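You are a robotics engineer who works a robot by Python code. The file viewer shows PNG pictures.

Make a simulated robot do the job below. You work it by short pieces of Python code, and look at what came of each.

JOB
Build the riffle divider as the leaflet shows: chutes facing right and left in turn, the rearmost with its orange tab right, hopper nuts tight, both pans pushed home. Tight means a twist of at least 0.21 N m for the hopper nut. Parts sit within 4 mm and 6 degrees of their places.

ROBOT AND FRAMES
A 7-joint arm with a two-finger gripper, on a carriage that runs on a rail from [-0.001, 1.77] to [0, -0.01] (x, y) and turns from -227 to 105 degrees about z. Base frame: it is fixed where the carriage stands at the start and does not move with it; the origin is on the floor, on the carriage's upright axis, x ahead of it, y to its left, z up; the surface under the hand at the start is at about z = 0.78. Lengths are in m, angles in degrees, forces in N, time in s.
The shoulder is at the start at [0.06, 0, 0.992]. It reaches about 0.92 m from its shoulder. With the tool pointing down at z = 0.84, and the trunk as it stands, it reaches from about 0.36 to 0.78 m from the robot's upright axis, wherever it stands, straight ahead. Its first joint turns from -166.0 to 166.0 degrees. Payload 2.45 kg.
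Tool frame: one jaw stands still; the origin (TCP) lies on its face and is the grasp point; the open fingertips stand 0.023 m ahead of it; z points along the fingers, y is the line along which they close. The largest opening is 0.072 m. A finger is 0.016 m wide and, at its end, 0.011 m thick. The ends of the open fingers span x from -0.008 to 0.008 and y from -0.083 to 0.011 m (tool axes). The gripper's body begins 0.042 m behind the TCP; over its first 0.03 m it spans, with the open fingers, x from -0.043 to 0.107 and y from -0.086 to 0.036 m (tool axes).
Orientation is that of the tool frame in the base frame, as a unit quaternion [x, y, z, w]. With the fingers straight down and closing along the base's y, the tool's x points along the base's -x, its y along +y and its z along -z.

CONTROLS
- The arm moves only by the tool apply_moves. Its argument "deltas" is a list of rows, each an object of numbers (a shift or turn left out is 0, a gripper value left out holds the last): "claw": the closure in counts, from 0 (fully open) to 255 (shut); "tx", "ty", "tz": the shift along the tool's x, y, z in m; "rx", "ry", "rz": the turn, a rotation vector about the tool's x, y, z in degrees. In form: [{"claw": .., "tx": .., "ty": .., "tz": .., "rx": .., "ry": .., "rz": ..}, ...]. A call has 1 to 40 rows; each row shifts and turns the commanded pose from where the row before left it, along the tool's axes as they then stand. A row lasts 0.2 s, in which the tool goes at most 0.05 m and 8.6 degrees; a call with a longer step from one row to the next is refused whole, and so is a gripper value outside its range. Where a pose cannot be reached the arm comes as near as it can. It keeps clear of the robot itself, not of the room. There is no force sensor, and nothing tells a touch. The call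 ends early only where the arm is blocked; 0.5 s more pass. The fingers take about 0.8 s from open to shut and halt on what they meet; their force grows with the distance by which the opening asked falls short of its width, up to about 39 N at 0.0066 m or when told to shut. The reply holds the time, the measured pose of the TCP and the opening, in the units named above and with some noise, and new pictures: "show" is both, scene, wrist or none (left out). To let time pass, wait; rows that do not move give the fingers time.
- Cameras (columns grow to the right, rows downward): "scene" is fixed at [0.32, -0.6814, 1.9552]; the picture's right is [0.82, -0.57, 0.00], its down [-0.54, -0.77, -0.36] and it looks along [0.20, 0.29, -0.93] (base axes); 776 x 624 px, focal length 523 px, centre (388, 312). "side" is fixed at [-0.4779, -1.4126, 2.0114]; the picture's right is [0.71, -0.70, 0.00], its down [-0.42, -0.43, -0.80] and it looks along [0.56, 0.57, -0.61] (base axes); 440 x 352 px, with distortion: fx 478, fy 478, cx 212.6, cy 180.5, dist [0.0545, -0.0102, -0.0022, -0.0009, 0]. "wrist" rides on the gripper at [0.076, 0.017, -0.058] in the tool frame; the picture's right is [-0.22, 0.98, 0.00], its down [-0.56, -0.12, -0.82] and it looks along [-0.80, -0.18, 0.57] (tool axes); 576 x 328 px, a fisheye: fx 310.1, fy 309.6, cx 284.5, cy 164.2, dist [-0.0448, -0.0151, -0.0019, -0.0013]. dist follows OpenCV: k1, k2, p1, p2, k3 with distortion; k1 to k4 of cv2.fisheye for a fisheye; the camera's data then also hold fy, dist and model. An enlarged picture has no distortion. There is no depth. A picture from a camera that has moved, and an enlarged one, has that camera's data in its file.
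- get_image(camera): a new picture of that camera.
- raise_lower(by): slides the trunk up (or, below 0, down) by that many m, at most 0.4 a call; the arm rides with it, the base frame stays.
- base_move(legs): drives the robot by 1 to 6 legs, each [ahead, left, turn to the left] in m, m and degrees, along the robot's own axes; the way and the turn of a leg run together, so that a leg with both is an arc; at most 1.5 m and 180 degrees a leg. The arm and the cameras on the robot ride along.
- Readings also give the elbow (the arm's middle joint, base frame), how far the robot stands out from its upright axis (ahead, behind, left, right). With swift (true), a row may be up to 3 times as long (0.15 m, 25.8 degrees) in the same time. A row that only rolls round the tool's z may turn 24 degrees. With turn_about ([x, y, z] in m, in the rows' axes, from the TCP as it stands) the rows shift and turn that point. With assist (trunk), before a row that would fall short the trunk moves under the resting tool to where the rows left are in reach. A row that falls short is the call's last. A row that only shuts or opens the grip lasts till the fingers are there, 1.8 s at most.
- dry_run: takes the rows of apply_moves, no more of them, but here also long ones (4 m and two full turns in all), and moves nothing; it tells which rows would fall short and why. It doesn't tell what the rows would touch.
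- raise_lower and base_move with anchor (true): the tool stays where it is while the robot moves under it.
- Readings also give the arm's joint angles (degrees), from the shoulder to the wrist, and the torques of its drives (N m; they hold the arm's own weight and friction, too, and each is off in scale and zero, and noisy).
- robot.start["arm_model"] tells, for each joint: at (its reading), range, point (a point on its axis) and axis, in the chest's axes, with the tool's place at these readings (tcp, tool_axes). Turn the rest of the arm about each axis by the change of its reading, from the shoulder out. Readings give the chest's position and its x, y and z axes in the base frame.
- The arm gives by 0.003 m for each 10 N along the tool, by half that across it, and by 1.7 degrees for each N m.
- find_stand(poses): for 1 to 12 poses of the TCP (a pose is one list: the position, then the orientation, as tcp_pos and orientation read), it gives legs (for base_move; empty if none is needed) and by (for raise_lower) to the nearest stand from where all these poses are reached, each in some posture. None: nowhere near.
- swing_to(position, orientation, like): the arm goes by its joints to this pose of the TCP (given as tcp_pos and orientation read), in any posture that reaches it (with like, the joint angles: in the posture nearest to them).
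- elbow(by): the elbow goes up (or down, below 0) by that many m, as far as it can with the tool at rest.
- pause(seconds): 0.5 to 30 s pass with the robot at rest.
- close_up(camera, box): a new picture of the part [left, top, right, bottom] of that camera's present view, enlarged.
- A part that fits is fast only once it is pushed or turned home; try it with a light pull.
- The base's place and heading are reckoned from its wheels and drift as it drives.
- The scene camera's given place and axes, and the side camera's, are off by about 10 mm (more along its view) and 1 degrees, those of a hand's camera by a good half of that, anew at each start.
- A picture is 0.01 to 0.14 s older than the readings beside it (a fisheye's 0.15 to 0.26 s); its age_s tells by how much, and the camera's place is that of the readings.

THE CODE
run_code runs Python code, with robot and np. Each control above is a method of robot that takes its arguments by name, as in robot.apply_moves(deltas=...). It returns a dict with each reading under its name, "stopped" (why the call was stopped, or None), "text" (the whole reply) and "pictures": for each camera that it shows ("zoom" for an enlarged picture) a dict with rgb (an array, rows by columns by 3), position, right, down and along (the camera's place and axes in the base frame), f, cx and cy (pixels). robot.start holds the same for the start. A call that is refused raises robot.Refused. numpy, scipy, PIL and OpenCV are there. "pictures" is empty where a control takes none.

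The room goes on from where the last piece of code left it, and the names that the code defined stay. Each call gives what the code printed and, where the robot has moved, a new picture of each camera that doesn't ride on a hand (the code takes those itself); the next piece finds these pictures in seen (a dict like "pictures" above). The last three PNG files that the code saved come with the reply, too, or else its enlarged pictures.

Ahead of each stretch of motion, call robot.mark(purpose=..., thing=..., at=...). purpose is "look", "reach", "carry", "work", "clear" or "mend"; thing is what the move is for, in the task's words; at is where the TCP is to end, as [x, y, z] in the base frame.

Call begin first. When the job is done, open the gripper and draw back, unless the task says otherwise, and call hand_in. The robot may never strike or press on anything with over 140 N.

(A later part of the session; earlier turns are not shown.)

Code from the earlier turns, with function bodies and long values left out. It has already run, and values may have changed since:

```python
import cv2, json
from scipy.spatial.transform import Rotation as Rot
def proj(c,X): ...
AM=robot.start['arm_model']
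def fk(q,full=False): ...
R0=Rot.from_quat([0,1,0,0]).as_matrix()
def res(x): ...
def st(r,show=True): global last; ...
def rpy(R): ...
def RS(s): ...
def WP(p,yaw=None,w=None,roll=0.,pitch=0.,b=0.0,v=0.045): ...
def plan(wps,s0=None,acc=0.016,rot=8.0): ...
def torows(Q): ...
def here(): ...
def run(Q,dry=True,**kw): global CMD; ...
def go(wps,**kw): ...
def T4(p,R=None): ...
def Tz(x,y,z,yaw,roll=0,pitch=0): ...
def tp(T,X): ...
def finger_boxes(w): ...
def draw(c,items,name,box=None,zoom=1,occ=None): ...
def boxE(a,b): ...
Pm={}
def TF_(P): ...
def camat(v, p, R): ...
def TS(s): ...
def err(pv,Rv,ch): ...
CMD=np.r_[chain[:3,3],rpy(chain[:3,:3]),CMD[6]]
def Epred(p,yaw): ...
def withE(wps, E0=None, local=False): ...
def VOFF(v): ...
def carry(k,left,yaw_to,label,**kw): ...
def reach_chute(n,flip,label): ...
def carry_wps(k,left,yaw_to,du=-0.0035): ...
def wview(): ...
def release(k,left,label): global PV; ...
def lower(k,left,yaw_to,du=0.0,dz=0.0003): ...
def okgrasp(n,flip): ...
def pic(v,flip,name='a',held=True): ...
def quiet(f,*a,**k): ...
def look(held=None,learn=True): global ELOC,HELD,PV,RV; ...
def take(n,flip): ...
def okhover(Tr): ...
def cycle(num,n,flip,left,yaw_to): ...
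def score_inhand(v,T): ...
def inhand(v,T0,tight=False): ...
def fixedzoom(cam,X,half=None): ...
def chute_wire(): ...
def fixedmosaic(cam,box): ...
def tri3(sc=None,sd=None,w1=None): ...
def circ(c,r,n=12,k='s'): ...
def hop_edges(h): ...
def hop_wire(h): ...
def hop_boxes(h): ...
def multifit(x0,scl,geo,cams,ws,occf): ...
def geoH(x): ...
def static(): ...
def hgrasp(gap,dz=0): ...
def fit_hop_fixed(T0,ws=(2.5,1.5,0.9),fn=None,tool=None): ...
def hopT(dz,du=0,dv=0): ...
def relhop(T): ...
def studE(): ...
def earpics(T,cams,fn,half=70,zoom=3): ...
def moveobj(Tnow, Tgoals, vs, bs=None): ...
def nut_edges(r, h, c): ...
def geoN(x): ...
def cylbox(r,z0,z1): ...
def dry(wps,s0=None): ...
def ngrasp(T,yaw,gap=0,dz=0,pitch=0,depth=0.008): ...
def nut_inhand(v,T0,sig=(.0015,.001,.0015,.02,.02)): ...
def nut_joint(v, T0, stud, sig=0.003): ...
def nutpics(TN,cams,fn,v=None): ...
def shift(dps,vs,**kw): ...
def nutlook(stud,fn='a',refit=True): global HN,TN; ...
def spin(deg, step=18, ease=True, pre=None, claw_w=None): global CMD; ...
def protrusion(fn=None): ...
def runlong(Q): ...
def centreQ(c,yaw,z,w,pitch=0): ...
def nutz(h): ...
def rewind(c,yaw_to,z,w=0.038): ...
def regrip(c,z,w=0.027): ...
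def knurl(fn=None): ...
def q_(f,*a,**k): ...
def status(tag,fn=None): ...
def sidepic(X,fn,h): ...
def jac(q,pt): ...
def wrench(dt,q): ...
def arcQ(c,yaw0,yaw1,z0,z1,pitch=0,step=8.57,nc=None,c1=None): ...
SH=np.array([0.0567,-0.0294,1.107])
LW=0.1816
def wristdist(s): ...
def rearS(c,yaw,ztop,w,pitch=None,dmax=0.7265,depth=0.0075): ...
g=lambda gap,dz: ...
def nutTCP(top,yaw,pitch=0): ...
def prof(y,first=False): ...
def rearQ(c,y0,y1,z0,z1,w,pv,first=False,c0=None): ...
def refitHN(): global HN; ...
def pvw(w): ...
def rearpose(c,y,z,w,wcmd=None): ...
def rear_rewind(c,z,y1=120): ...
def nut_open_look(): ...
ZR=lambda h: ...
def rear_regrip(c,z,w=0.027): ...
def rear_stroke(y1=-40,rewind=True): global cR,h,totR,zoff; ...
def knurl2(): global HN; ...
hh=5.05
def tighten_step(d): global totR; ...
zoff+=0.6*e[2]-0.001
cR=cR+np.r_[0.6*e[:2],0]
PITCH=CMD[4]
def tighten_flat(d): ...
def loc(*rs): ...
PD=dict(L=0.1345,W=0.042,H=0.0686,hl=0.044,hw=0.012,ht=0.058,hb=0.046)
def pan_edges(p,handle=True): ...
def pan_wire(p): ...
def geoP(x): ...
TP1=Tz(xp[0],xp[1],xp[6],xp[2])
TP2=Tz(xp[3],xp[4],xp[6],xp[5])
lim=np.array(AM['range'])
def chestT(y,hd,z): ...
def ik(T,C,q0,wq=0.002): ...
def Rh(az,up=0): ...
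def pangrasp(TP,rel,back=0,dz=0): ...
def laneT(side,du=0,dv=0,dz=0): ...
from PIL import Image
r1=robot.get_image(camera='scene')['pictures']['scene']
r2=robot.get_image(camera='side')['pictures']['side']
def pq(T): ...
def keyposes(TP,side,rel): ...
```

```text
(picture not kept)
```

```python
def chest_now(r=None):
    r=last if r is None else r
    return T4(np.array(r['chest position']),np.array(r['chest axes']).T)
def sT(T,w,yawnear=80):
    e=Rot.from_matrix(T[:3,:3]@R0.T).as_euler('xyz',degrees=True);e[2]+=360*np.round((yawnear-e[2])/360)
    return np.r_[T[:3,3],e,w]
def armpts(q,C):
    F,Ts=fk(q,True);P=np.array(AM['point'])
    pt=lambda i,j:(C@Ts[i]@np.r_[P[j],1])[:3]
    F=C@F;out=[]
    for a,b,r,n in((pt(1,1),pt(2,3),0.065,'upper'),(pt(3,3),pt(3,4),0.06,'elbow'),(pt(4,4),pt(4,5),0.05,'fore'),(pt(5,5),tp(F,[[0,0,-0.085]])[0],0.045,'wrist')):
        for t in np.linspace(0,1,9): out.append((a+(b-a)*t,r,n))
    for x in(-.043,.043):
        for y in(-.086,.036):
            for z in(-.042,-.072): out.append((tp(F,[[x,y,z]])[0],0,'body'))
    for y in(0,.036):
        for z in(-.042,-.1): out.append((tp(F,[[.107,y,z]])[0],0,'cam'))
    for y in(.011,-.05): out.append((tp(F,[[0,y,.023]])[0],0,'tip'))
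    return out,F
TFm=TF_(Pm)
OBS=dict(table=(np.eye(4),[0.342,-0.99,0.76],[0.95,0.25,0.781]),beamF=(TFm,[-.174,-.11,-.014],[-.12,.11,0.03]),top=(TFm,[-.174,-.11,-.014],[.174,.11,0.0]),legs=(TFm,[-.158,-.109,-.18],[.158,.109,0]),hop=(TFm,[-.12,-.062,0],[.12,.062,.08]),
  pan1=(TP1,[-.135,-.042,0],[.135,.042,.069]),pan2=(TP2,[-.135,-.042,0],[.135,.042,.069]),leaf=(np.eye(4),[0.77,-0.95,0.78],[0.95,-0.43,1.06]),wall=(np.eye(4),[0.93,-2,0],[1.0,2,3]))
def clear(q,C,skip=(),parts=None):
    pts,F=armpts(q,C);best=(9,)
    for n,(T,lo,hi) in OBS.items():
        if n in skip: continue
        Ti=np.linalg.inv(T)
        for p,r,k in pts:
            if parts and k not in parts: continue
            l=(Ti@np.r_[p,1])[:3];d=np.linalg.norm(np.maximum(0,np.maximum(np.array(lo)-l,l-np.array(hi))))-r
            if d<best[0]: best=(round(d,3),n,k)
    return best
C=chest_now();qc=np.array(last['joint angles'])
srel=rearpose(cR,CMD[5],ZR(hh)+zoff,0.037);print('release',srel,wristdist(srel),'from',CMD)
wl=[WP(srel[:3]+[0.0,0,0.035],pitch=srel[4],b=0.02,v=0.02),WP([0.738,-0.258,1.085],pitch=0,roll=-6,b=0.03),WP([0.69,-0.33,1.125],pitch=0,roll=-25,yaw=95)]
Q=plan(wl,srel);q=qc
for s in Q:
    q,e=ik(TS(s),C,q);print(s.round(3),round(wristdist(s),3),q.round(0),round(e,2),clear(q,C))
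print(robot.dry_run(deltas=torows(np.vstack([CMD,Q])))['text'])
qs=q
for tgt in(T4([0.30,-0.64,1.0],Rh(-18)),T4([0.29,-0.64,0.95],Rh(-18))):
    qe,e=ik(tgt,C,np.array([74,80,20,66,-60,-67,-55.]));print('end',qe.round(0),e)
    for t in np.linspace(0,1,11):
        qq=qs+(qe-qs)*t;F=C@fk(qq);print('  ',F[:3,3].round(3),F[:3,2].round(2),clear(qq,C))
Image.new('RGB',(8,8)).save('tiny.png')
```

```text
release [  0.7411  -0.2581   0.9943   0.       2.3625 110.       0.037 ] 0.7202621132719642 from [  0.7449  -0.2566   0.9943   0.       2.8937 110.       0.    ]
[  0.741  -0.258   0.994   0.      2.362 110.      0.037] 0.72 [   0.   70.   10.   34.  -38.   90. -151.] 0.0 (np.float64(-0.003), 'hop', 'wrist')
[  0.741  -0.258   1.006   0.      2.362 110.      0.037] 0.722 [  -0.   69.    9.   33.  -38.   91. -152.] 0.0 (np.float64(0.005), 'hop', 'body')
[  0.741  -0.258   1.029  -0.499   2.166 110.      0.037] 0.723 [  -0.   68.    9.   32.  -38.   94. -154.] 0.0 (np.float64(0.01), 'hop', 'tip')
[  0.739  -0.258   1.064  -3.748   0.919 109.934   0.037] 0.722 [   1.   65.   10.   33.  -36.   95. -155.] 0.0 (np.float64(0.01), 'hop', 'tip')
[  0.728  -0.273   1.092  -9.893   0.039 106.848   0.037] 0.709 [   5.   58.   13.   43.  -30.   85. -150.] 0.0 (np.float64(0.026), 'hop', 'tip')
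[  0.714  -0.294   1.105 -15.621   0.    102.405   0.037] 0.691 [   9.   53.   14.   52.  -23.   74. -145.] 0.0 (np.float64(0.038), 'hop', 'tip')
[  0.701  -0.313   1.116 -20.574   0.     98.494   0.037] 0.675 [  13.   50.   15.   59.  -18.   65. -141.] 0.0 (np.float64(0.048), 'hop', 'tip')
[  0.693  -0.325   1.122 -23.704   0.     96.023   0.037] 0.666 [  15.   48.   15.   62.  -14.   59. -140.] 0.0 (np.float64(0.055), 'hop', 'tip')
[  0.69   -0.33    1.125 -25.      0.     95.      0.037] 0.662 [  16.   47.   15.   64.  -12.   57. -140.] 0.0 (np.float64(0.058), 'hop', 'tip')
every row is in reach
end [ 78.  65.  25.  91. -60. -72. -50.] 0.00022521190858326712
   [ 0.69  -0.33   1.125] [ 0.42  0.04 -0.91] (np.float64(0.058), 'hop', 'tip')
   [ 0.666 -0.415  1.097] [ 0.46 -0.14 -0.87] (np.float64(0.065), 'leaf', 'tip')
   [ 0.634 -0.49   1.075] [ 0.5  -0.29 -0.82] (np.float64(0.085), 'leaf', 'tip')
   [ 0.598 -0.553  1.057] [ 0.54 -0.4  -0.74] (np.float64(0.121), 'leaf', 'tip')
   [ 0.558 -0.604  1.043] [ 0.59 -0.48 -0.65] (np.float64(0.146), 'beamF', 'body')
   [ 0.516 -0.642  1.031] [ 0.65 -0.53 -0.55] (np.float64(0.153), 'beamF', 'fore')
   [ 0.474 -0.666  1.02 ] [ 0.71 -0.54 -0.45] (np.float64(0.15), 'pan1', 'tip')
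   [ 0.431 -0.677  1.012] [ 0.78 -0.52 -0.34] (np.float64(0.139), 'pan1', 'body')
   [ 0.388 -0.676  1.005] [ 0.85 -0.48 -0.23] (np.float64(0.138), 'pan1', 'body')
   [ 0.345 -0.663  1.001] [ 0.91 -0.4  -0.12] (np.float64(0.145), 'pan1', 'tip')
   [ 0.3  -0.64  1.  ] [ 0.95 -0.31 -0.  ] (np.float64(0.164), 'pan1', 'tip')
end [ 79.  71.  24.  88. -61. -74. -52.] 0.00019759651961881453
   [ 0.69  -0.33   1.125] [ 0.42  0.04 -0.91] (np.float64(0.058), 'hop', 'tip')
   [ 0.666 -0.417  1.092] [ 0.46 -0.14 -0.88] (np.float64(0.061), 'leaf', 'tip')
   [ 0.634 -0.494  1.064] [ 0.5  -0.29 -0.82] (np.float64(0.083), 'leaf', 'tip')
   [ 0.597 -0.559  1.041] [ 0.54 -0.4  -0.74] (np.float64(0.121), 'leaf', 'tip')
   [ 0.555 -0.611  1.021] [ 0.58 -0.48 -0.65] (np.float64(0.141), 'beamF', 'fore')
   [ 0.512 -0.649  1.003] [ 0.64 -0.53 -0.56] (np.float64(0.131), 'pan1', 'tip')
   [ 0.469 -0.672  0.987] [ 0.71 -0.54 -0.46] (np.float64(0.116), 'pan1', 'tip')
   [ 0.424 -0.683  0.973] [ 0.78 -0.52 -0.36] (np.float64(0.102), 'pan1', 'body')
   [ 0.38  -0.68   0.962] [ 0.85 -0.47 -0.24] (np.float64(0.097), 'pan1', 'tip')
   [ 0.335 -0.665  0.954] [ 0.91 -0.4  -0.13] (np.float64(0.106), 'pan1', 'tip')
   [ 0.29 -0.64  0.95] [ 0.95 -0.31 -0.  ] (np.float64(0.133), 'pan1', 'tip')
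at 400 s; pictures: scene, side, tiny.png
```

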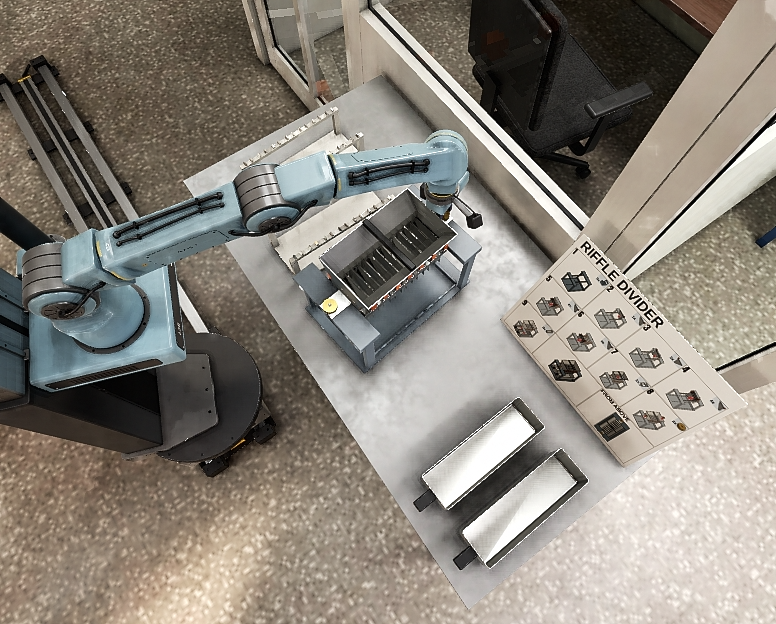

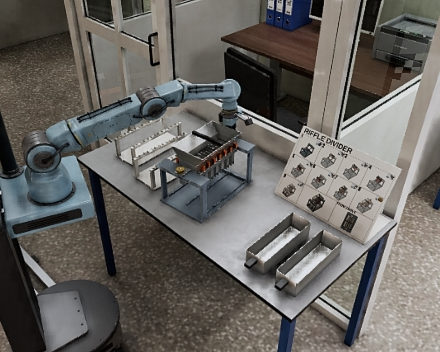

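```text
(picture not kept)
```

```python
s1=CMD.copy();s1[6]=0.037
s2=s1.copy();s2[:3]+=RS(s1)@[0,0.003,-0.003]
wl=[WP(s2[:3],pitch=s1[4],b=0.002,v=0.008),WP(s2[:3]+[0.0,0,0.035],pitch=2.4,b=0.02,v=0.025),WP([0.738,-0.258,1.085],pitch=0,roll=-6,b=0.03),WP([0.67,-0.35,1.125],pitch=0,roll=-27,yaw=92)]
Q=np.vstack([CMD,plan(wl,s1)])
robot.mark(purpose='clear',thing='rear hopper nut',at=[0.67,-0.35,1.125])
r=run(Q)
C=chest_now();qs=np.array(last['joint angles'])
tgt=T4([0.295,-0.655,0.95],Rh(2.67-18))
qe,e=ik(tgt,C,np.array([74,80,20,66,-60,-67,-55.]));print('end',qe.round(0),e)
for t in np.linspace(0,1,11):
    qq=qs+(qe-qs)*t;F=C@fk(qq);print('  ',F[:3,3].round(3),F[:3,2].round(2),clear(qq,C))
c=fixedzoom('scene',[0.72,-0.256,0.99],70);Image.fromarray(c['rgb']).save('rn.png')
```

```text
t 402.5 p [0.6694, -0.3503, 1.1267] rpy [-27.07   0.28  92.18] w 0.0365 stop None 
  q [21.9, 45.1, 21.5, 68.7, -15.4, 52.0, -135.0] tau [-0.64, -26.55, 4.01, -6.02, 0.25, -0.38, -0.11] chest [-0.0001, -0.0083, 1.11]
  rows 9 cam-pose [ 0.6707 -0.35    1.1274] err mm [0.72 0.05 2.42] deg [-0.25 -0.24  0.2 ]
end [ 77.  72.  24.  82. -65. -75. -46.] 0.00011660184942030583
   [ 0.67  -0.351  1.128] [ 0.46  0.01 -0.89] (np.float64(0.066), 'hop', 'tip')
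   [ 0.65  -0.434  1.1  ] [ 0.5  -0.16 -0.85] (np.float64(0.08), 'leaf', 'tip')
   [ 0.622 -0.508  1.076] [ 0.54 -0.31 -0.78] (np.float64(0.099), 'leaf', 'tip')
   [ 0.589 -0.57   1.056] [ 0.58 -0.42 -0.7 ] (np.float64(0.132), 'leaf', 'tip')
   [ 0.551 -0.62   1.039] [ 0.63 -0.49 -0.6 ] (np.float64(0.151), 'beamF', 'fore')
   [ 0.512 -0.658  1.023] [ 0.68 -0.53 -0.5 ] (np.float64(0.151), 'pan1', 'tip')
   [ 0.471 -0.682  1.007] [ 0.74 -0.54 -0.39] (np.float64(0.135), 'pan1', 'body')
   [ 0.428 -0.693  0.992] [ 0.81 -0.51 -0.29] (np.float64(0.114), 'pan1', 'body')
   [ 0.385 -0.691  0.977] [ 0.87 -0.45 -0.2 ] (np.float64(0.109), 'pan1', 'body')
   [ 0.341 -0.678  0.963] [ 0.92 -0.37 -0.1 ] (np.float64(0.111), 'pan1', 'tip')
   [ 0.295 -0.655  0.95 ] [ 0.96 -0.26  0.  ] (np.float64(0.128), 'pan1', 'tip')
at 403 s; pictures: scene, side, rn.png
```

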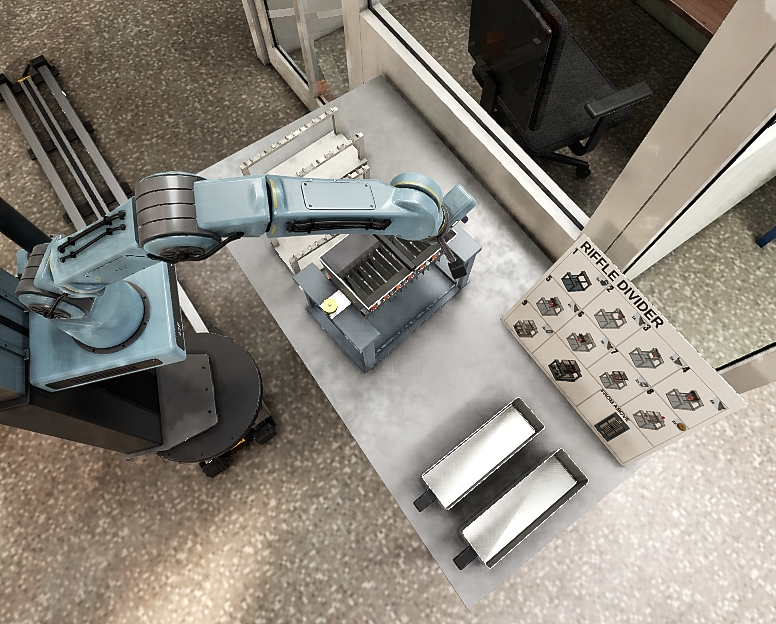

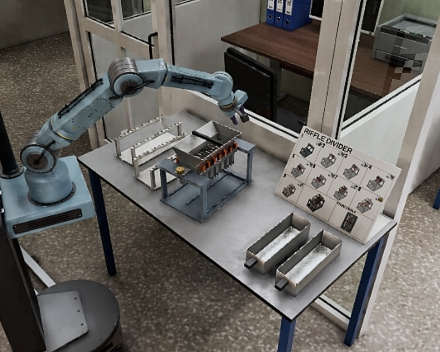

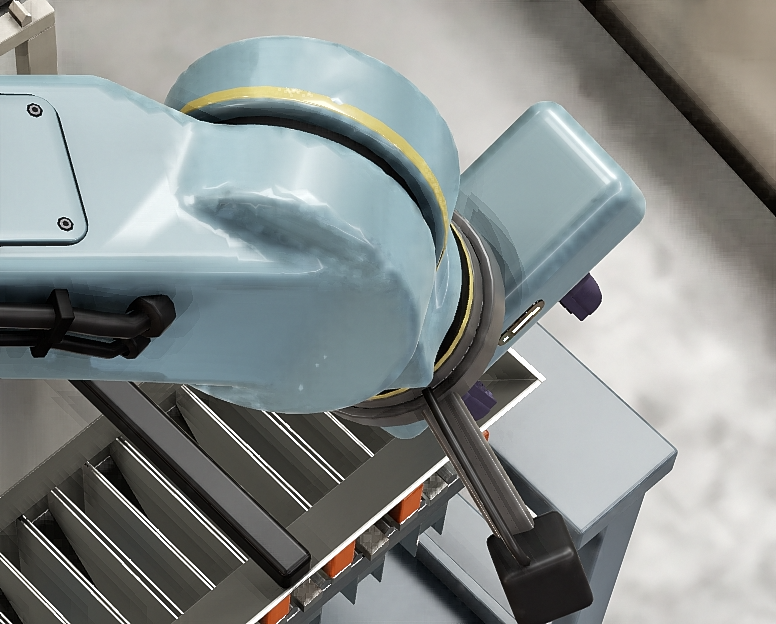

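```python
robot.mark(purpose='reach',thing='first pan',at=[float(x) for x in pangrasp(TP1,-18)[:3,3]])
P=pq(tgt)
try:
    r=st(robot.swing_to(position=P[:3],orientation=P[3:],like=[float(x) for x in qe]))
    CMD=sT(tgt,0.037);p,R,c=here();print(CMD,p,rpy(R))
    Image.fromarray(c['rgb']).resize((1152,656),Image.LANCZOS).save('w.png')
except robot.Refused as e: print('refused',e)
```

```text
t 407.0 p [0.2946, -0.6547, 0.9501] rpy [-89.79   0.14  74.6 ] w 0.0365 stop None 
  q [77.4, 71.7, 23.7, 82.5, -65.2, -74.4, -45.8] tau [-0.5, -28.35, 7.21, -3.53, 0.35, -0.71, -0.06] chest [-0.001, -0.0082, 1.1058]
[  0.295  -0.655   0.95  -90.      0.     74.67    0.037] [ 0.2939 -0.6563  0.9509] [-89.8825   0.088   74.6237]
at 407 s; pictures: scene, side, w.png
```

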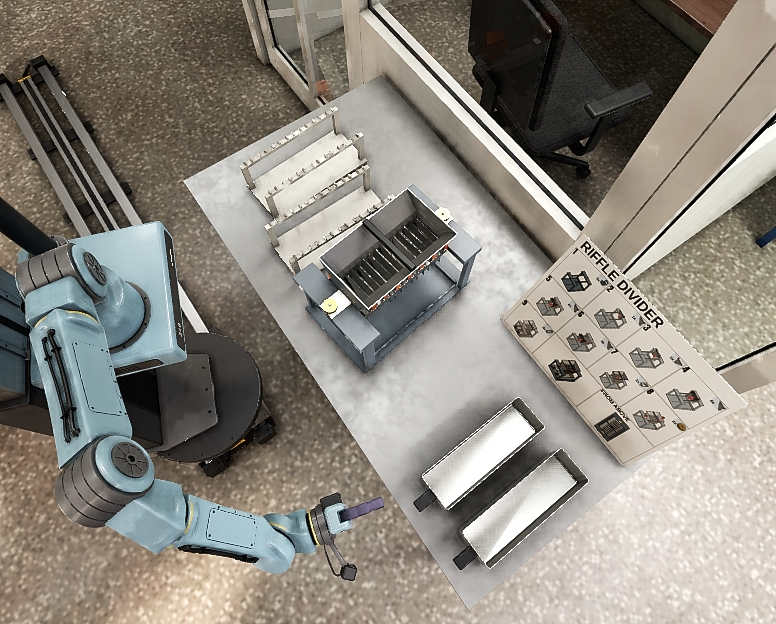

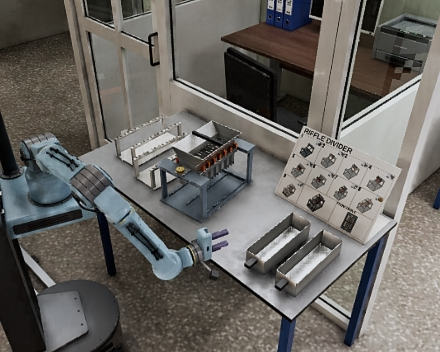

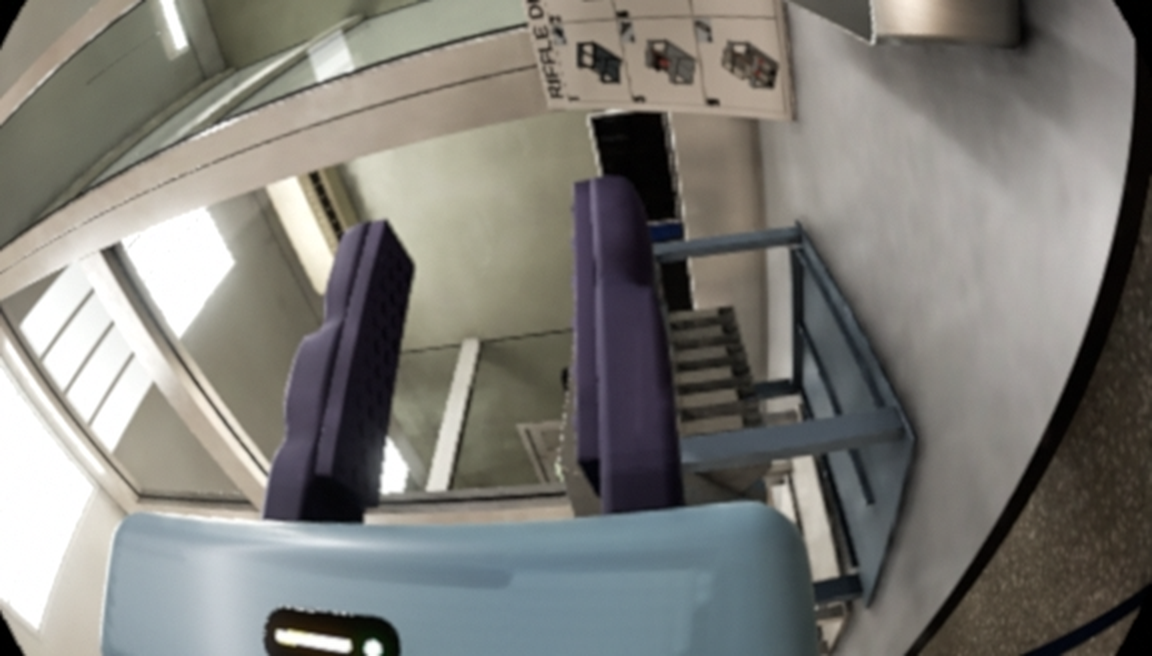

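```python
def WPT(T,w=None,b=0.,v=0.045,yn=80):
    s=sT(T,0,yn);return WP(s[:3],yaw=s[5],w=w,roll=s[3],pitch=s[4],b=b,v=v)
def panpath(TP,side,rel):
    G=pangrasp(np.eye(4),rel)
    L=[pangrasp(TP,rel,0.05,-0.008),pangrasp(TP,rel,0,-0.006),TP@Tz(0,0,0.02,0)@G,Tz(0.30,-0.56,0.805,5)@G,laneT(side,-0.335,0,0.015)@G,laneT(side,-0.25,0,0.008)@G,laneT(side,-0.17,0,0.005)@G,laneT(side,-0.08,0,0.003)@G,laneT(side)@G,pangrasp(laneT(side),rel,0.06,-0.004)]
    return np.array([CMD]+[sT(T,CMD[6]) for T in L])
for side in(-1,1):
    Q=panpath(TP1,side,-18);print(side,robot.dry_run(deltas=torows(Q))['text'])
    q=np.array(last['joint angles']);C=chest_now()
    for s in Q[1:]:
        q,e=ik(TS(s),C,q);print('  ',s.round(3),q.round(0),round(e,2),clear(q,C,skip=('pan1',),parts=('upper','elbow','fore','wrist')))
Image.new('RGB',(8,8)).save('tiny.png')
print(last['text'])
```

```text
-1 every row is in reach
   [  0.335  -0.689   0.82  -90.     -0.     74.665   0.037] [ 69.  92.  22.  55. -67. -76. -40.] 0.0 (np.float64(0.052), 'table', 'wrist')
   [  0.383  -0.702   0.822 -90.     -0.     74.665   0.037] [ 64.  95.  21.  46. -67. -73. -35.] 0.0 (np.float64(0.013), 'table', 'wrist')
   [  0.383  -0.702   0.848 -90.     -0.     74.665   0.037] [ 64.  91.  21.  51. -65. -72. -37.] 0.0 (np.float64(0.033), 'table', 'wrist')
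   [  0.137  -0.572   0.851 -90.     -0.     77.      0.037] [ 91.  78.  15.  91. -71. -92. -50.] 0.0 (np.float64(0.251), 'table', 'wrist')
   [  0.114  -0.379   0.847 -90.      0.     79.311   0.037] [ 95.  76.   5. 122. -72. -97. -77.] 0.0 (np.float64(0.274), 'table', 'wrist')
   [  0.198  -0.368   0.84  -90.      0.     79.311   0.037] [ 87.  79.  11. 126. -62. -94. -86.] 0.0 (np.float64(0.19), 'table', 'wrist')
   [  0.277  -0.358   0.837 -90.      0.     79.311   0.037] [ 79.  82.  17. 127. -52. -92. -93.] 0.0 (np.float64(0.114), 'table', 'wrist')
   [  0.366  -0.346   0.835 -90.      0.     79.311   0.037] [ 70.  84.  25. 125. -40. -90. -98.] 0.0 (np.float64(0.035), 'table', 'wrist')
   [  0.446  -0.336   0.832 -90.      0.     79.311   0.037] [  62.   86.   31.  119.  -32.  -87. -100.] 0.0 (np.float64(0.006), 'table', 'wrist')
   [  0.387  -0.325   0.828 -90.      0.     79.311   0.037] [  67.   86.   26.  125.  -36.  -92. -100.] 0.0 (np.float64(0.016), 'table', 'wrist')
1 would fall short: row 8, 9, 10 (row 8: the arm would meet the robot's body; short by 0.04 m and 0.0 degrees; another posture of the arm reaches the last pose; with assist the robot looks for a place from which the rows are in reach)
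   [  0.335  -0.689   0.82  -90.     -0.     74.665   0.037] [ 69.  92.  22.  55. -67. -76. -40.] 0.0 (np.float64(0.052), 'table', 'wrist')
   [  0.383  -0.702   0.822 -90.     -0.     74.665   0.037] [ 64.  95.  21.  46. -67. -73. -35.] 0.0 (np.float64(0.013), 'table', 'wrist')
   [  0.383  -0.702   0.848 -90.     -0.     74.665   0.037] [ 64.  91.  21.  51. -65. -72. -37.] 0.0 (np.float64(0.033), 'table', 'wrist')
   [  0.137  -0.572   0.851 -90.     -0.     77.      0.037] [ 91.  78.  15.  91. -71. -92. -50.] 0.0 (np.float64(0.251), 'table', 'wrist')
   [  0.102  -0.287   0.847 -90.      0.     79.311   0.037] [ 97.  80.  -2. 133. -76. -99. -92.] 0.0 (np.float64(0.285), 'table', 'wrist')
   [  0.186  -0.276   0.84  -90.      0.     79.311   0.037] [  89.   85.    6.  138.  -64.  -96. -103.] 0.0 (np.float64(0.202), 'table', 'wrist')
   [  0.265  -0.266   0.837 -90.      0.     79.311   0.037] [  81.   89.   15.  139.  -51.  -95. -110.] 0.0 (np.float64(0.125), 'table', 'wrist')
   [  0.355  -0.255   0.835 -90.      0.     79.311   0.037] [  72.   93.   27.  136.  -37.  -94. -115.] 0.0 (np.float64(0.044), 'table', 'wrist')
   [  0.434  -0.245   0.832 -90.      0.     79.311   0.037] [  63.   95.   35.  130.  -27.  -92. -117.] 0.0 (np.float64(0.006), 'table', 'wrist')
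   [  0.375  -0.233   0.828 -90.      0.     79.311   0.037] [  68.   96.   28.  136.  -33.  -97. -118.] 0.0 (np.float64(0.024), 'table', 'wrist')
time: 407.0
tcp_pos: [0.2946, -0.6547, 0.9501]
orientation: [-0.43, 0.563, -0.562, 0.427]
grip_width: 0.0365
joint angles: [77.4, 71.7, 23.7, 82.5, -65.2, -74.4, -45.8]
joint torques: [-0.5, -28.35, 7.21, -3.53, 0.35, -0.71, -0.06]
elbow: [0.0174, -0.4233, 1.198]
trunk travel left (down, up): [-0.59, 0.0]
robot x, y, heading: [-0.0018, -0.009, -20.6]
stands out: [0.527, 0.813, 1.903, 0.616]
chest position: [-0.001, -0.0082, 1.1058]
chest axes: [[0.9364, -0.351, 0.0], [0.351, 0.9364, -0.0001], [0.0, 0.0001, 1.0]]
at 407 s; pictures: scene, side, tiny.png
```

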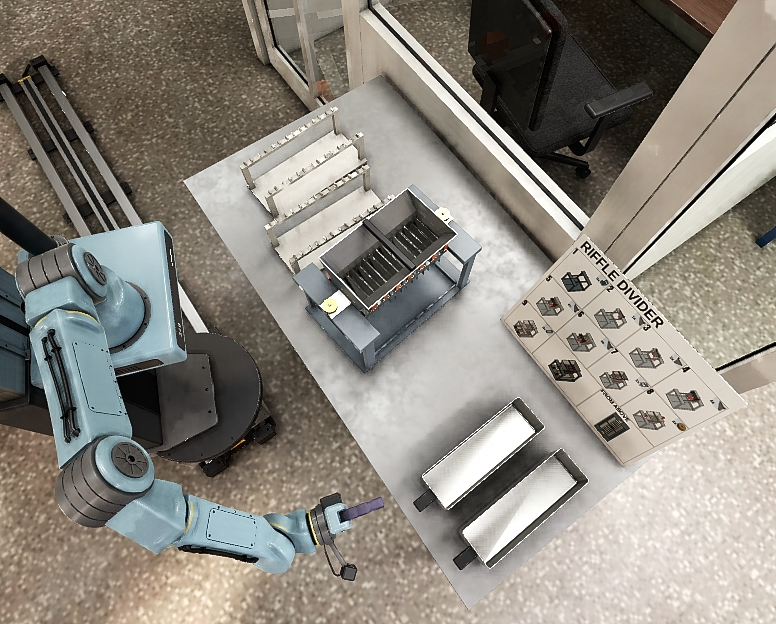

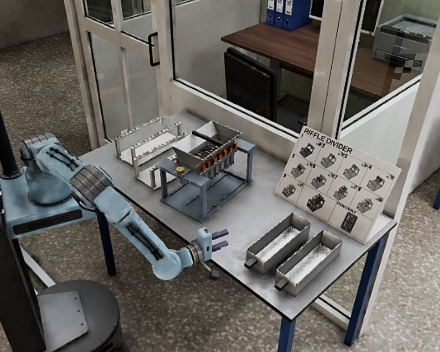

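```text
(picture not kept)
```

```python
p,R,c=here();T=T4(p,R)
def ring(z,r,n=24):
    a=np.linspace(0,2*np.pi,n+1);P=np.c_[r*np.cos(a),r*np.sin(a),np.full(n+1,z)];return [(P[i],P[i+1]) for i in range(n)]
E=sum([boxE(lo,hi) for lo,hi in finger_boxes(0.0365)],[])
ims=[]
for cam,half in(('scene',65),('side',37)):
    cz=fixedzoom(cam,tp(T,[[0.02,0,-0.07]])[0],half)
    z=1 if cam=='scene' else 776/440
    ims.append(cv2.resize(cz['rgb'],(776,624)))
    ims.append(cv2.resize(draw(cz,[(T,E,(0,255,0)),(T,ring(-.085,.04)+ring(-.1116,.04)+ring(-.18,.05),(255,0,0))],None,zoom=z),(776,624)))
Image.fromarray(np.vstack([np.hstack(ims[:2]),np.hstack(ims[2:])])).save('hand.png')
```

```text
at 407 s; pictures: hand.png
```

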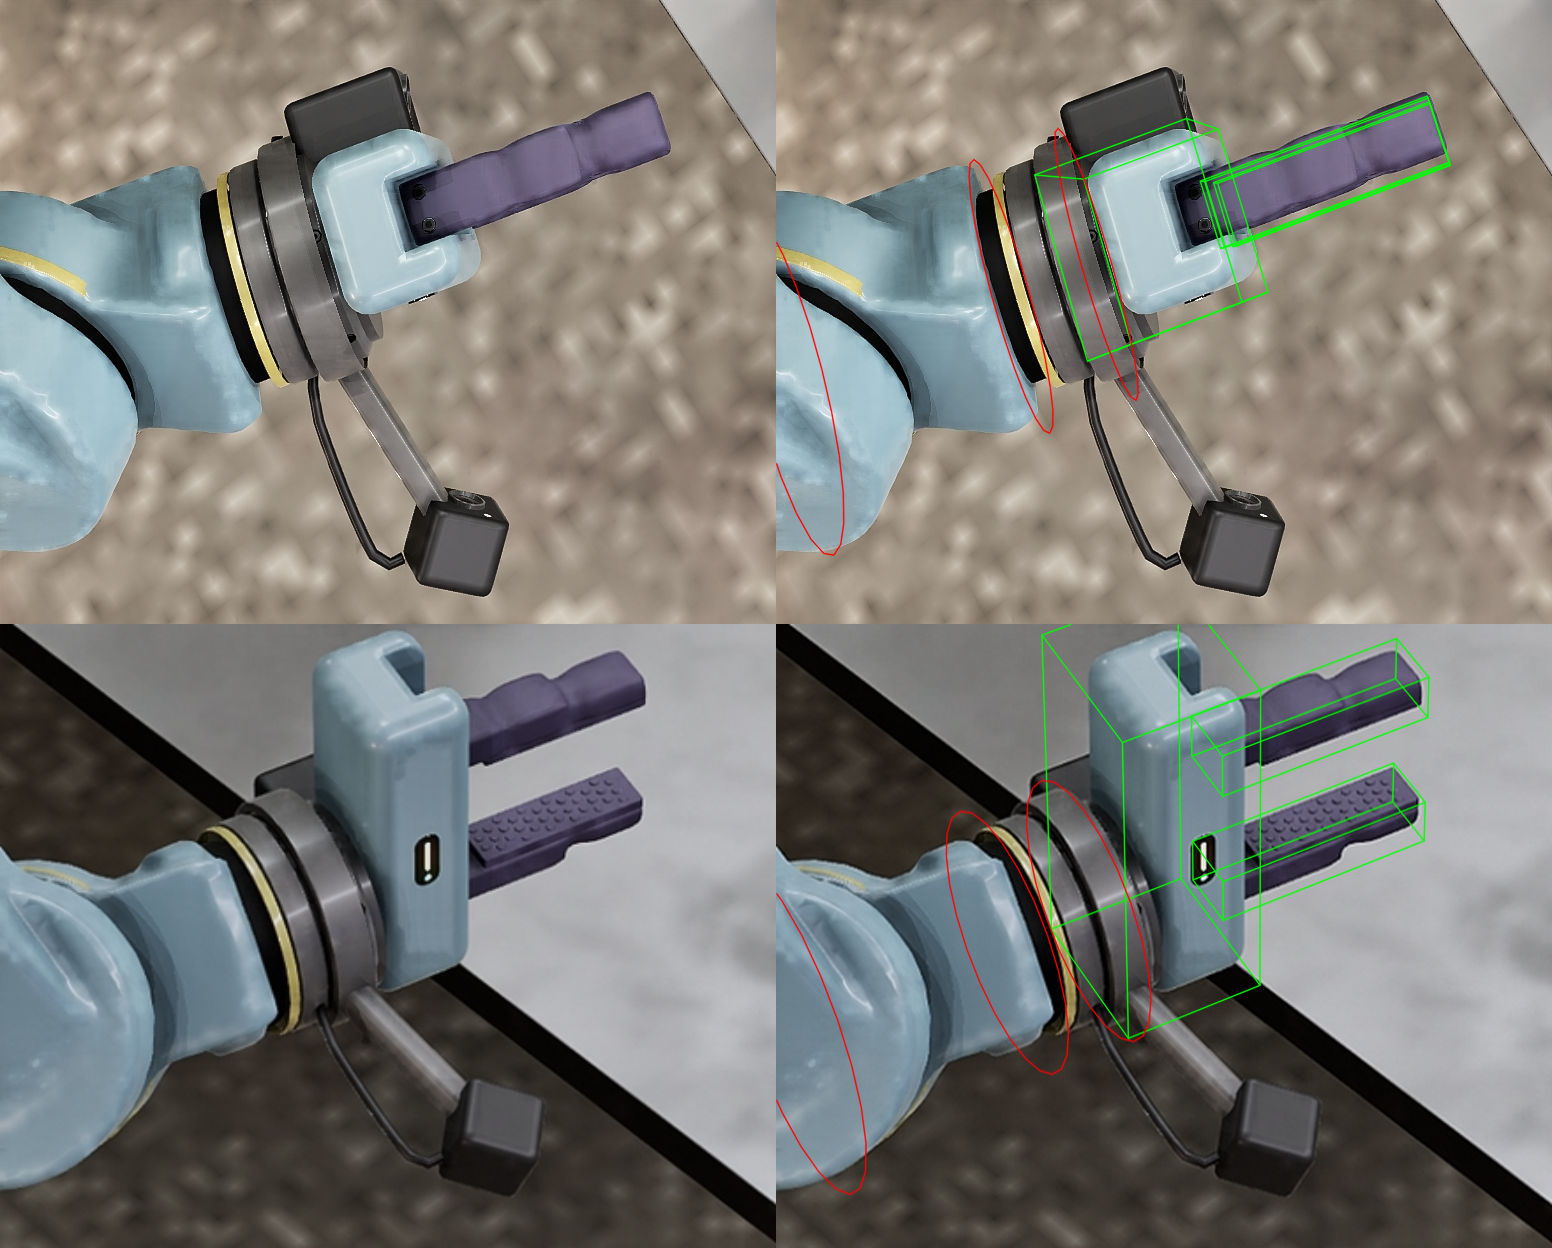

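```python
REL=-18
Tpre=pangrasp(TP1,REL,0.052,-0.008);Tpre[:3,3]-=[0.0005,0.0018,0.001]
via=pangrasp(TP1,REL,0.09,-0.004)
robot.mark(purpose='reach',thing='first pan',at=[float(x) for x in pangrasp(TP1,REL)[:3,3]])
r=go([WPT(via,w=0.032,b=0.06),WPT(Tpre,w=0.032,v=0.025)])
p,R,c=here();T=T4(p,R)
v=wview();cw=camat(v,v['p'],v['R'])
im=draw(cw,[(TP1,pan_wire(PD),(0,255,0)),(TP2,pan_wire(PD),(0,255,255))],None)
Image.fromarray(im).resize((1725,1050)).save('w.png')
def handviews(T,w,items,name,X=None):
    E=sum([boxE(lo,hi) for lo,hi in [([-.008,0,-.023],[.008,.011,.023]),([-.008,-w-.011,-.023],[.008,-w,.023])]],[])
    ims=[];cs=[]
    for cam,half in(('scene',65),('side',37)):
        cz=fixedzoom(cam,tp(T,[[0,0,0.03]])[0] if X is None else X,half);cs.append(cz)
        z=1 if cam=='scene' else 776/440
        ims.append(cv2.resize(cz['rgb'],(776,624),interpolation=cv2.INTER_CUBIC))
        ims.append(cv2.resize(draw(cz,[(T,E,(255,255,0))]+items,None,zoom=z),(776,624)))
    Image.fromarray(np.vstack([np.hstack(ims[:2]),np.hstack(ims[2:])])).save(name+'.png');return cs
cs=handviews(T,0.032,[(TP1,pan_wire(PD),(0,255,0))],'hand')
```

```text
t 408.7 p [0.332, -0.6894, 0.8197] rpy [-89.77   0.03  74.94] w 0.0325 stop None 
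  q [69.7, 92.2, 21.6, 55.1, -67.9, -75.8, -39.2] tau [0.32, -30.42, 6.14, -3.67, 0.65, -0.59, -0.16] chest [-0.0011, -0.0083, 1.1058]
  rows 6 cam-pose [ 0.3326 -0.6886  0.8183] err mm [-0.03  1.15 -0.5 ] deg [0.01 0.27 0.08]
at 409 s; pictures: scene, side, w.png, hand.png
```

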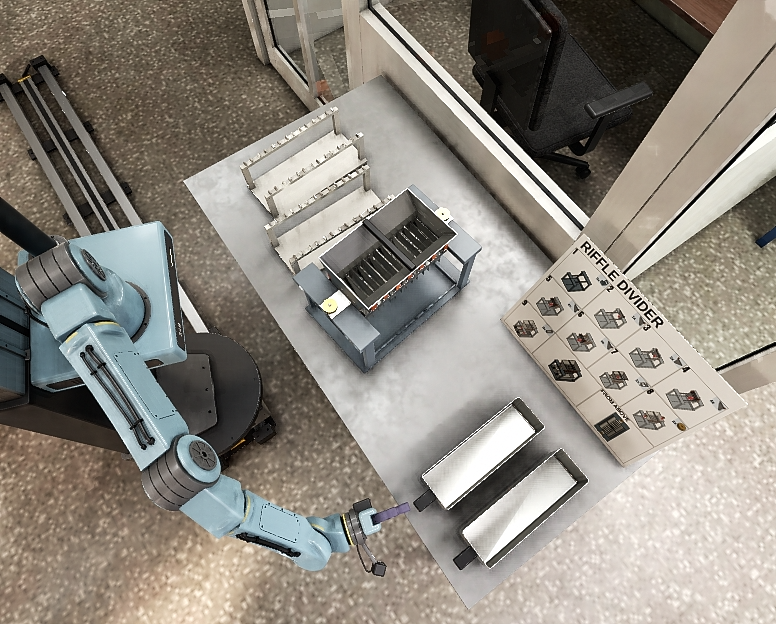

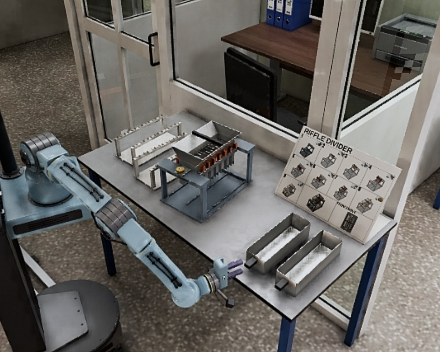

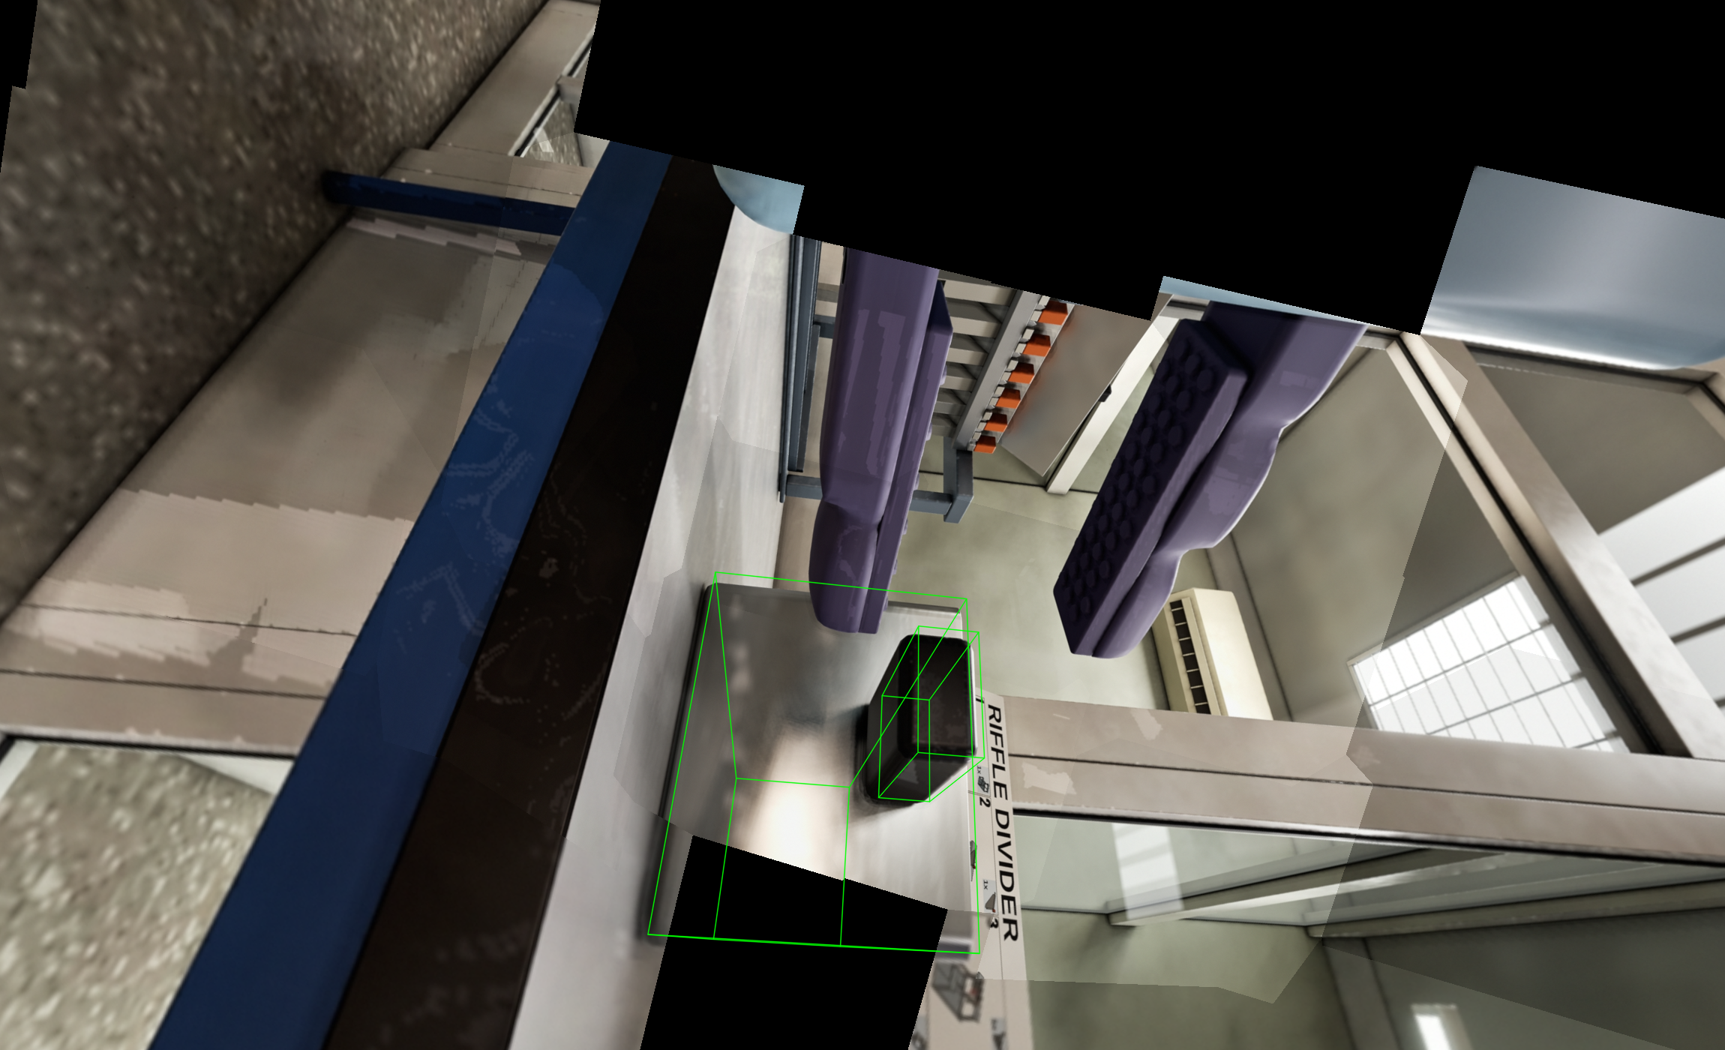

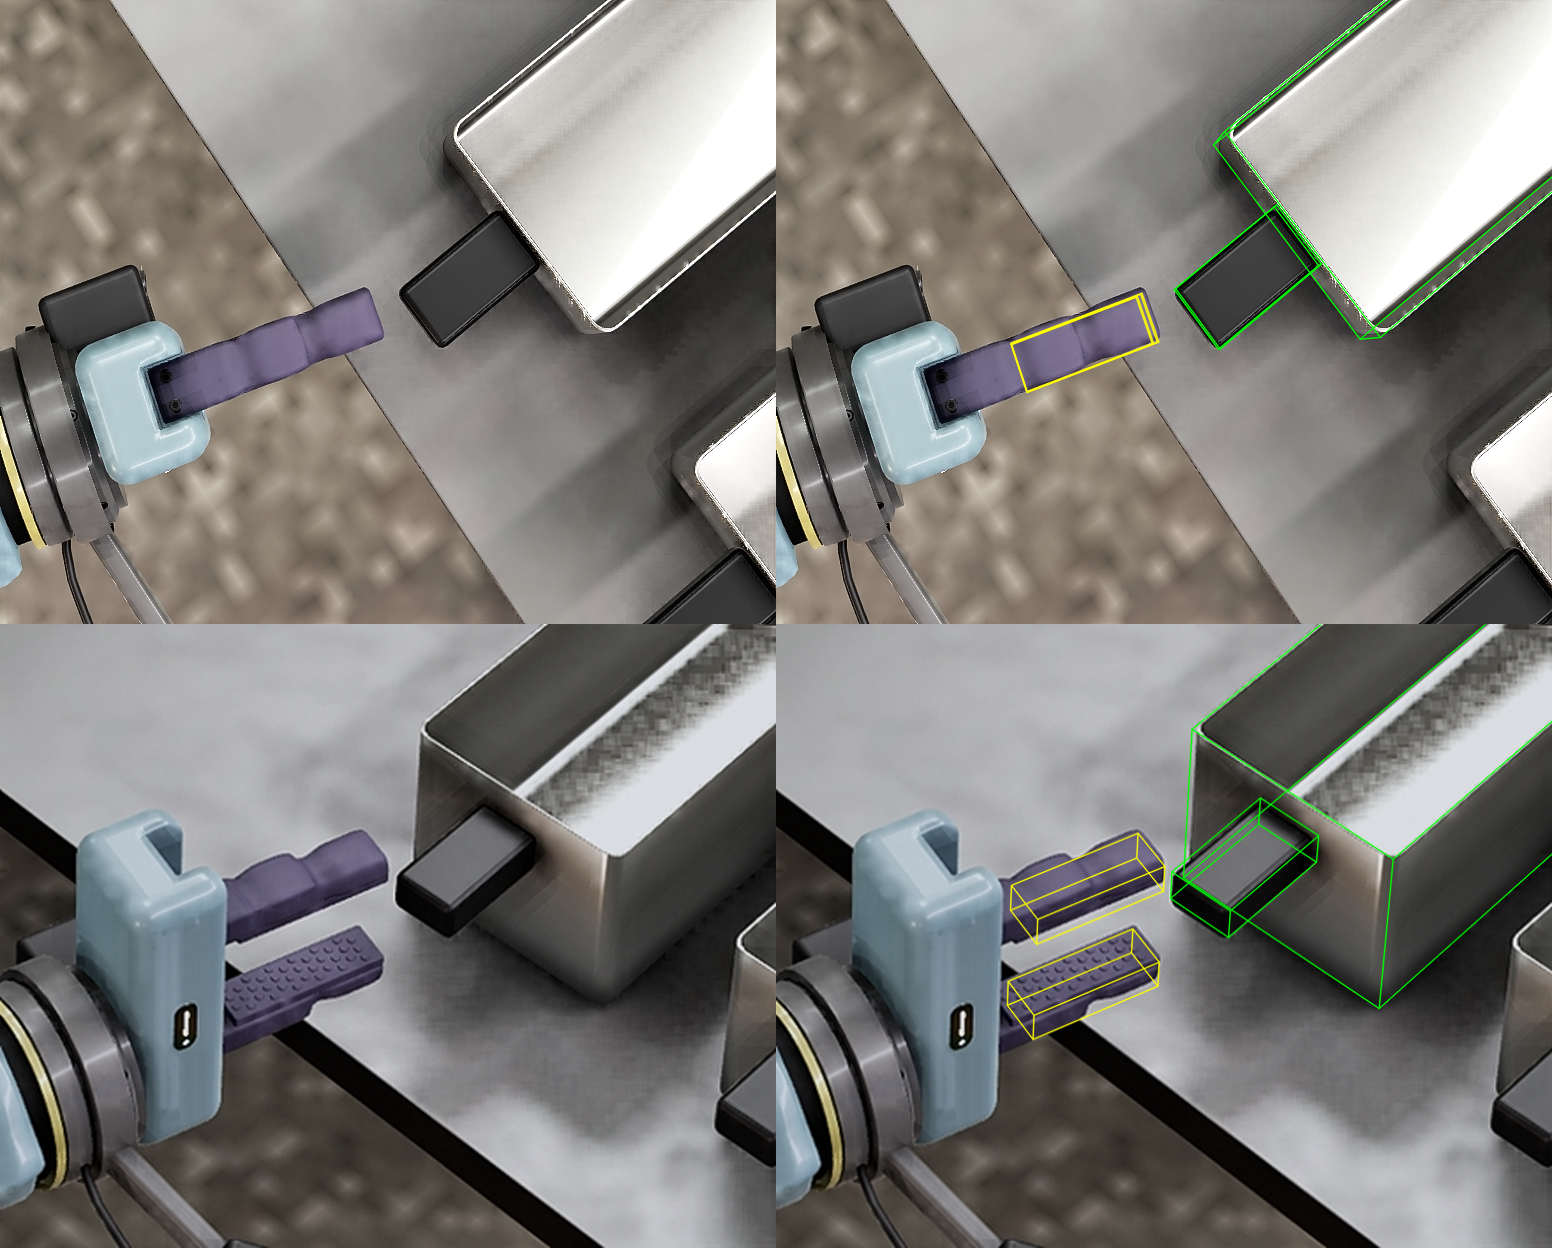

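```python
PD2=dict(PD);PD2['hb']=0.0427;PD2['ht']=0.0567
u=proj(cw,tp(TP1,[[-PD['L']-0.025,0,0.05]])[0]).astype(int)
box=[int(u[0]-170),int(u[1]-170),int(u[0]+170),int(u[1]+170)]
cb=dict(cw);cb['rgb']=(255*(cw['rgb']/255.)**0.55).astype(np.uint8)
a=draw(cb,[],None,box,3);b=draw(cb,[(TP1,pan_wire(PD2),(0,255,0))],None,box,3)
Image.fromarray(np.hstack([a,b])).save('w.png')
print(v['p'],v['read'],CMD)
```

```text
[ 0.3326 -0.6886  0.8183] [ 0.332  -0.6894  0.8197] [  0.3327  -0.6898   0.8188 -90.      -0.      74.6651   0.032 ]
at 409 s; pictures: none, as the robot has not moved
```

```python
Image.fromarray(np.hstack([a,b])).resize((1700,850)).save('w2.png')
```

```text
at 409 s; pictures: w2.png
```

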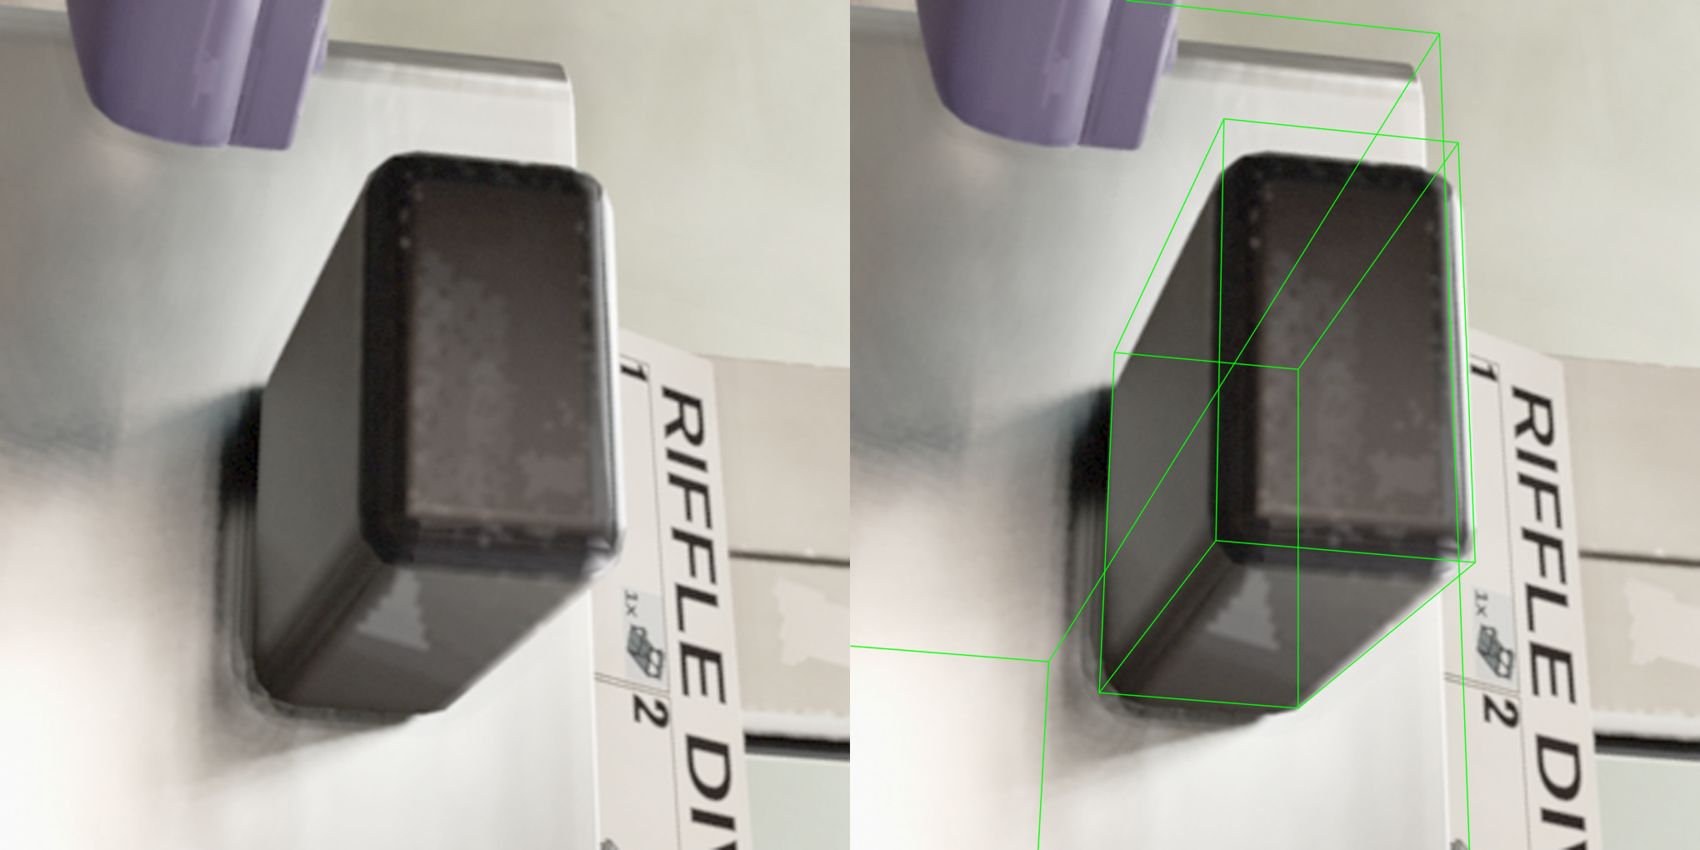

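```python
PD['hb']=0.043
d=RS(CMD)[:,2];p0=CMD[:3].copy();k=dict(roll=CMD[3],pitch=CMD[4])
pg=p0+d*0.052+[0,-0.0009,0.0052]
robot.mark(purpose='reach',thing='first pan',at=[float(x) for x in pg])
Q=plan([WP(p0+d*0.048+[0,-0.0009,0.001],b=0.006,v=0.02,**k),WP(pg,v=0.008,**k)])
Q=np.vstack([Q,Q[-1]]);Q[-1,6]=0
tau0=np.array(last['joint torques'])
r=run(Q);tauG=np.array(last['joint torques'])
p,R,c=here();T=T4(p,R);TG=T.copy()
v=wview();cw=camat(v,v['p'],v['R'])
im=draw(cw,[(TP1,pan_wire(PD),(0,255,0))],None,[700,250,1900,1400])
Image.fromarray(im).save('w3.png')
cs=handviews(T,last['grip_width'],[(TP1,pan_wire(PD),(0,255,0))],'hand2')
```

```text
t 410.5 p [0.3833, -0.7042, 0.8242] rpy [-89.9    0.13  74.71] w 0.0141 stop None 
  q [63.8, 95.0, 21.6, 45.2, -67.8, -72.6, -34.6] tau [0.17, -29.27, 5.36, -4.01, 0.65, -0.63, -0.13] chest [-0.0011, -0.0083, 1.1058]
  rows 5 cam-pose [ 0.3832 -0.7045  0.8257] err mm [ 0.39 -0.04  1.75] deg [-0.14  0.04 -0.06]
at 411 s; pictures: scene, side, w3.png, hand2.png
```

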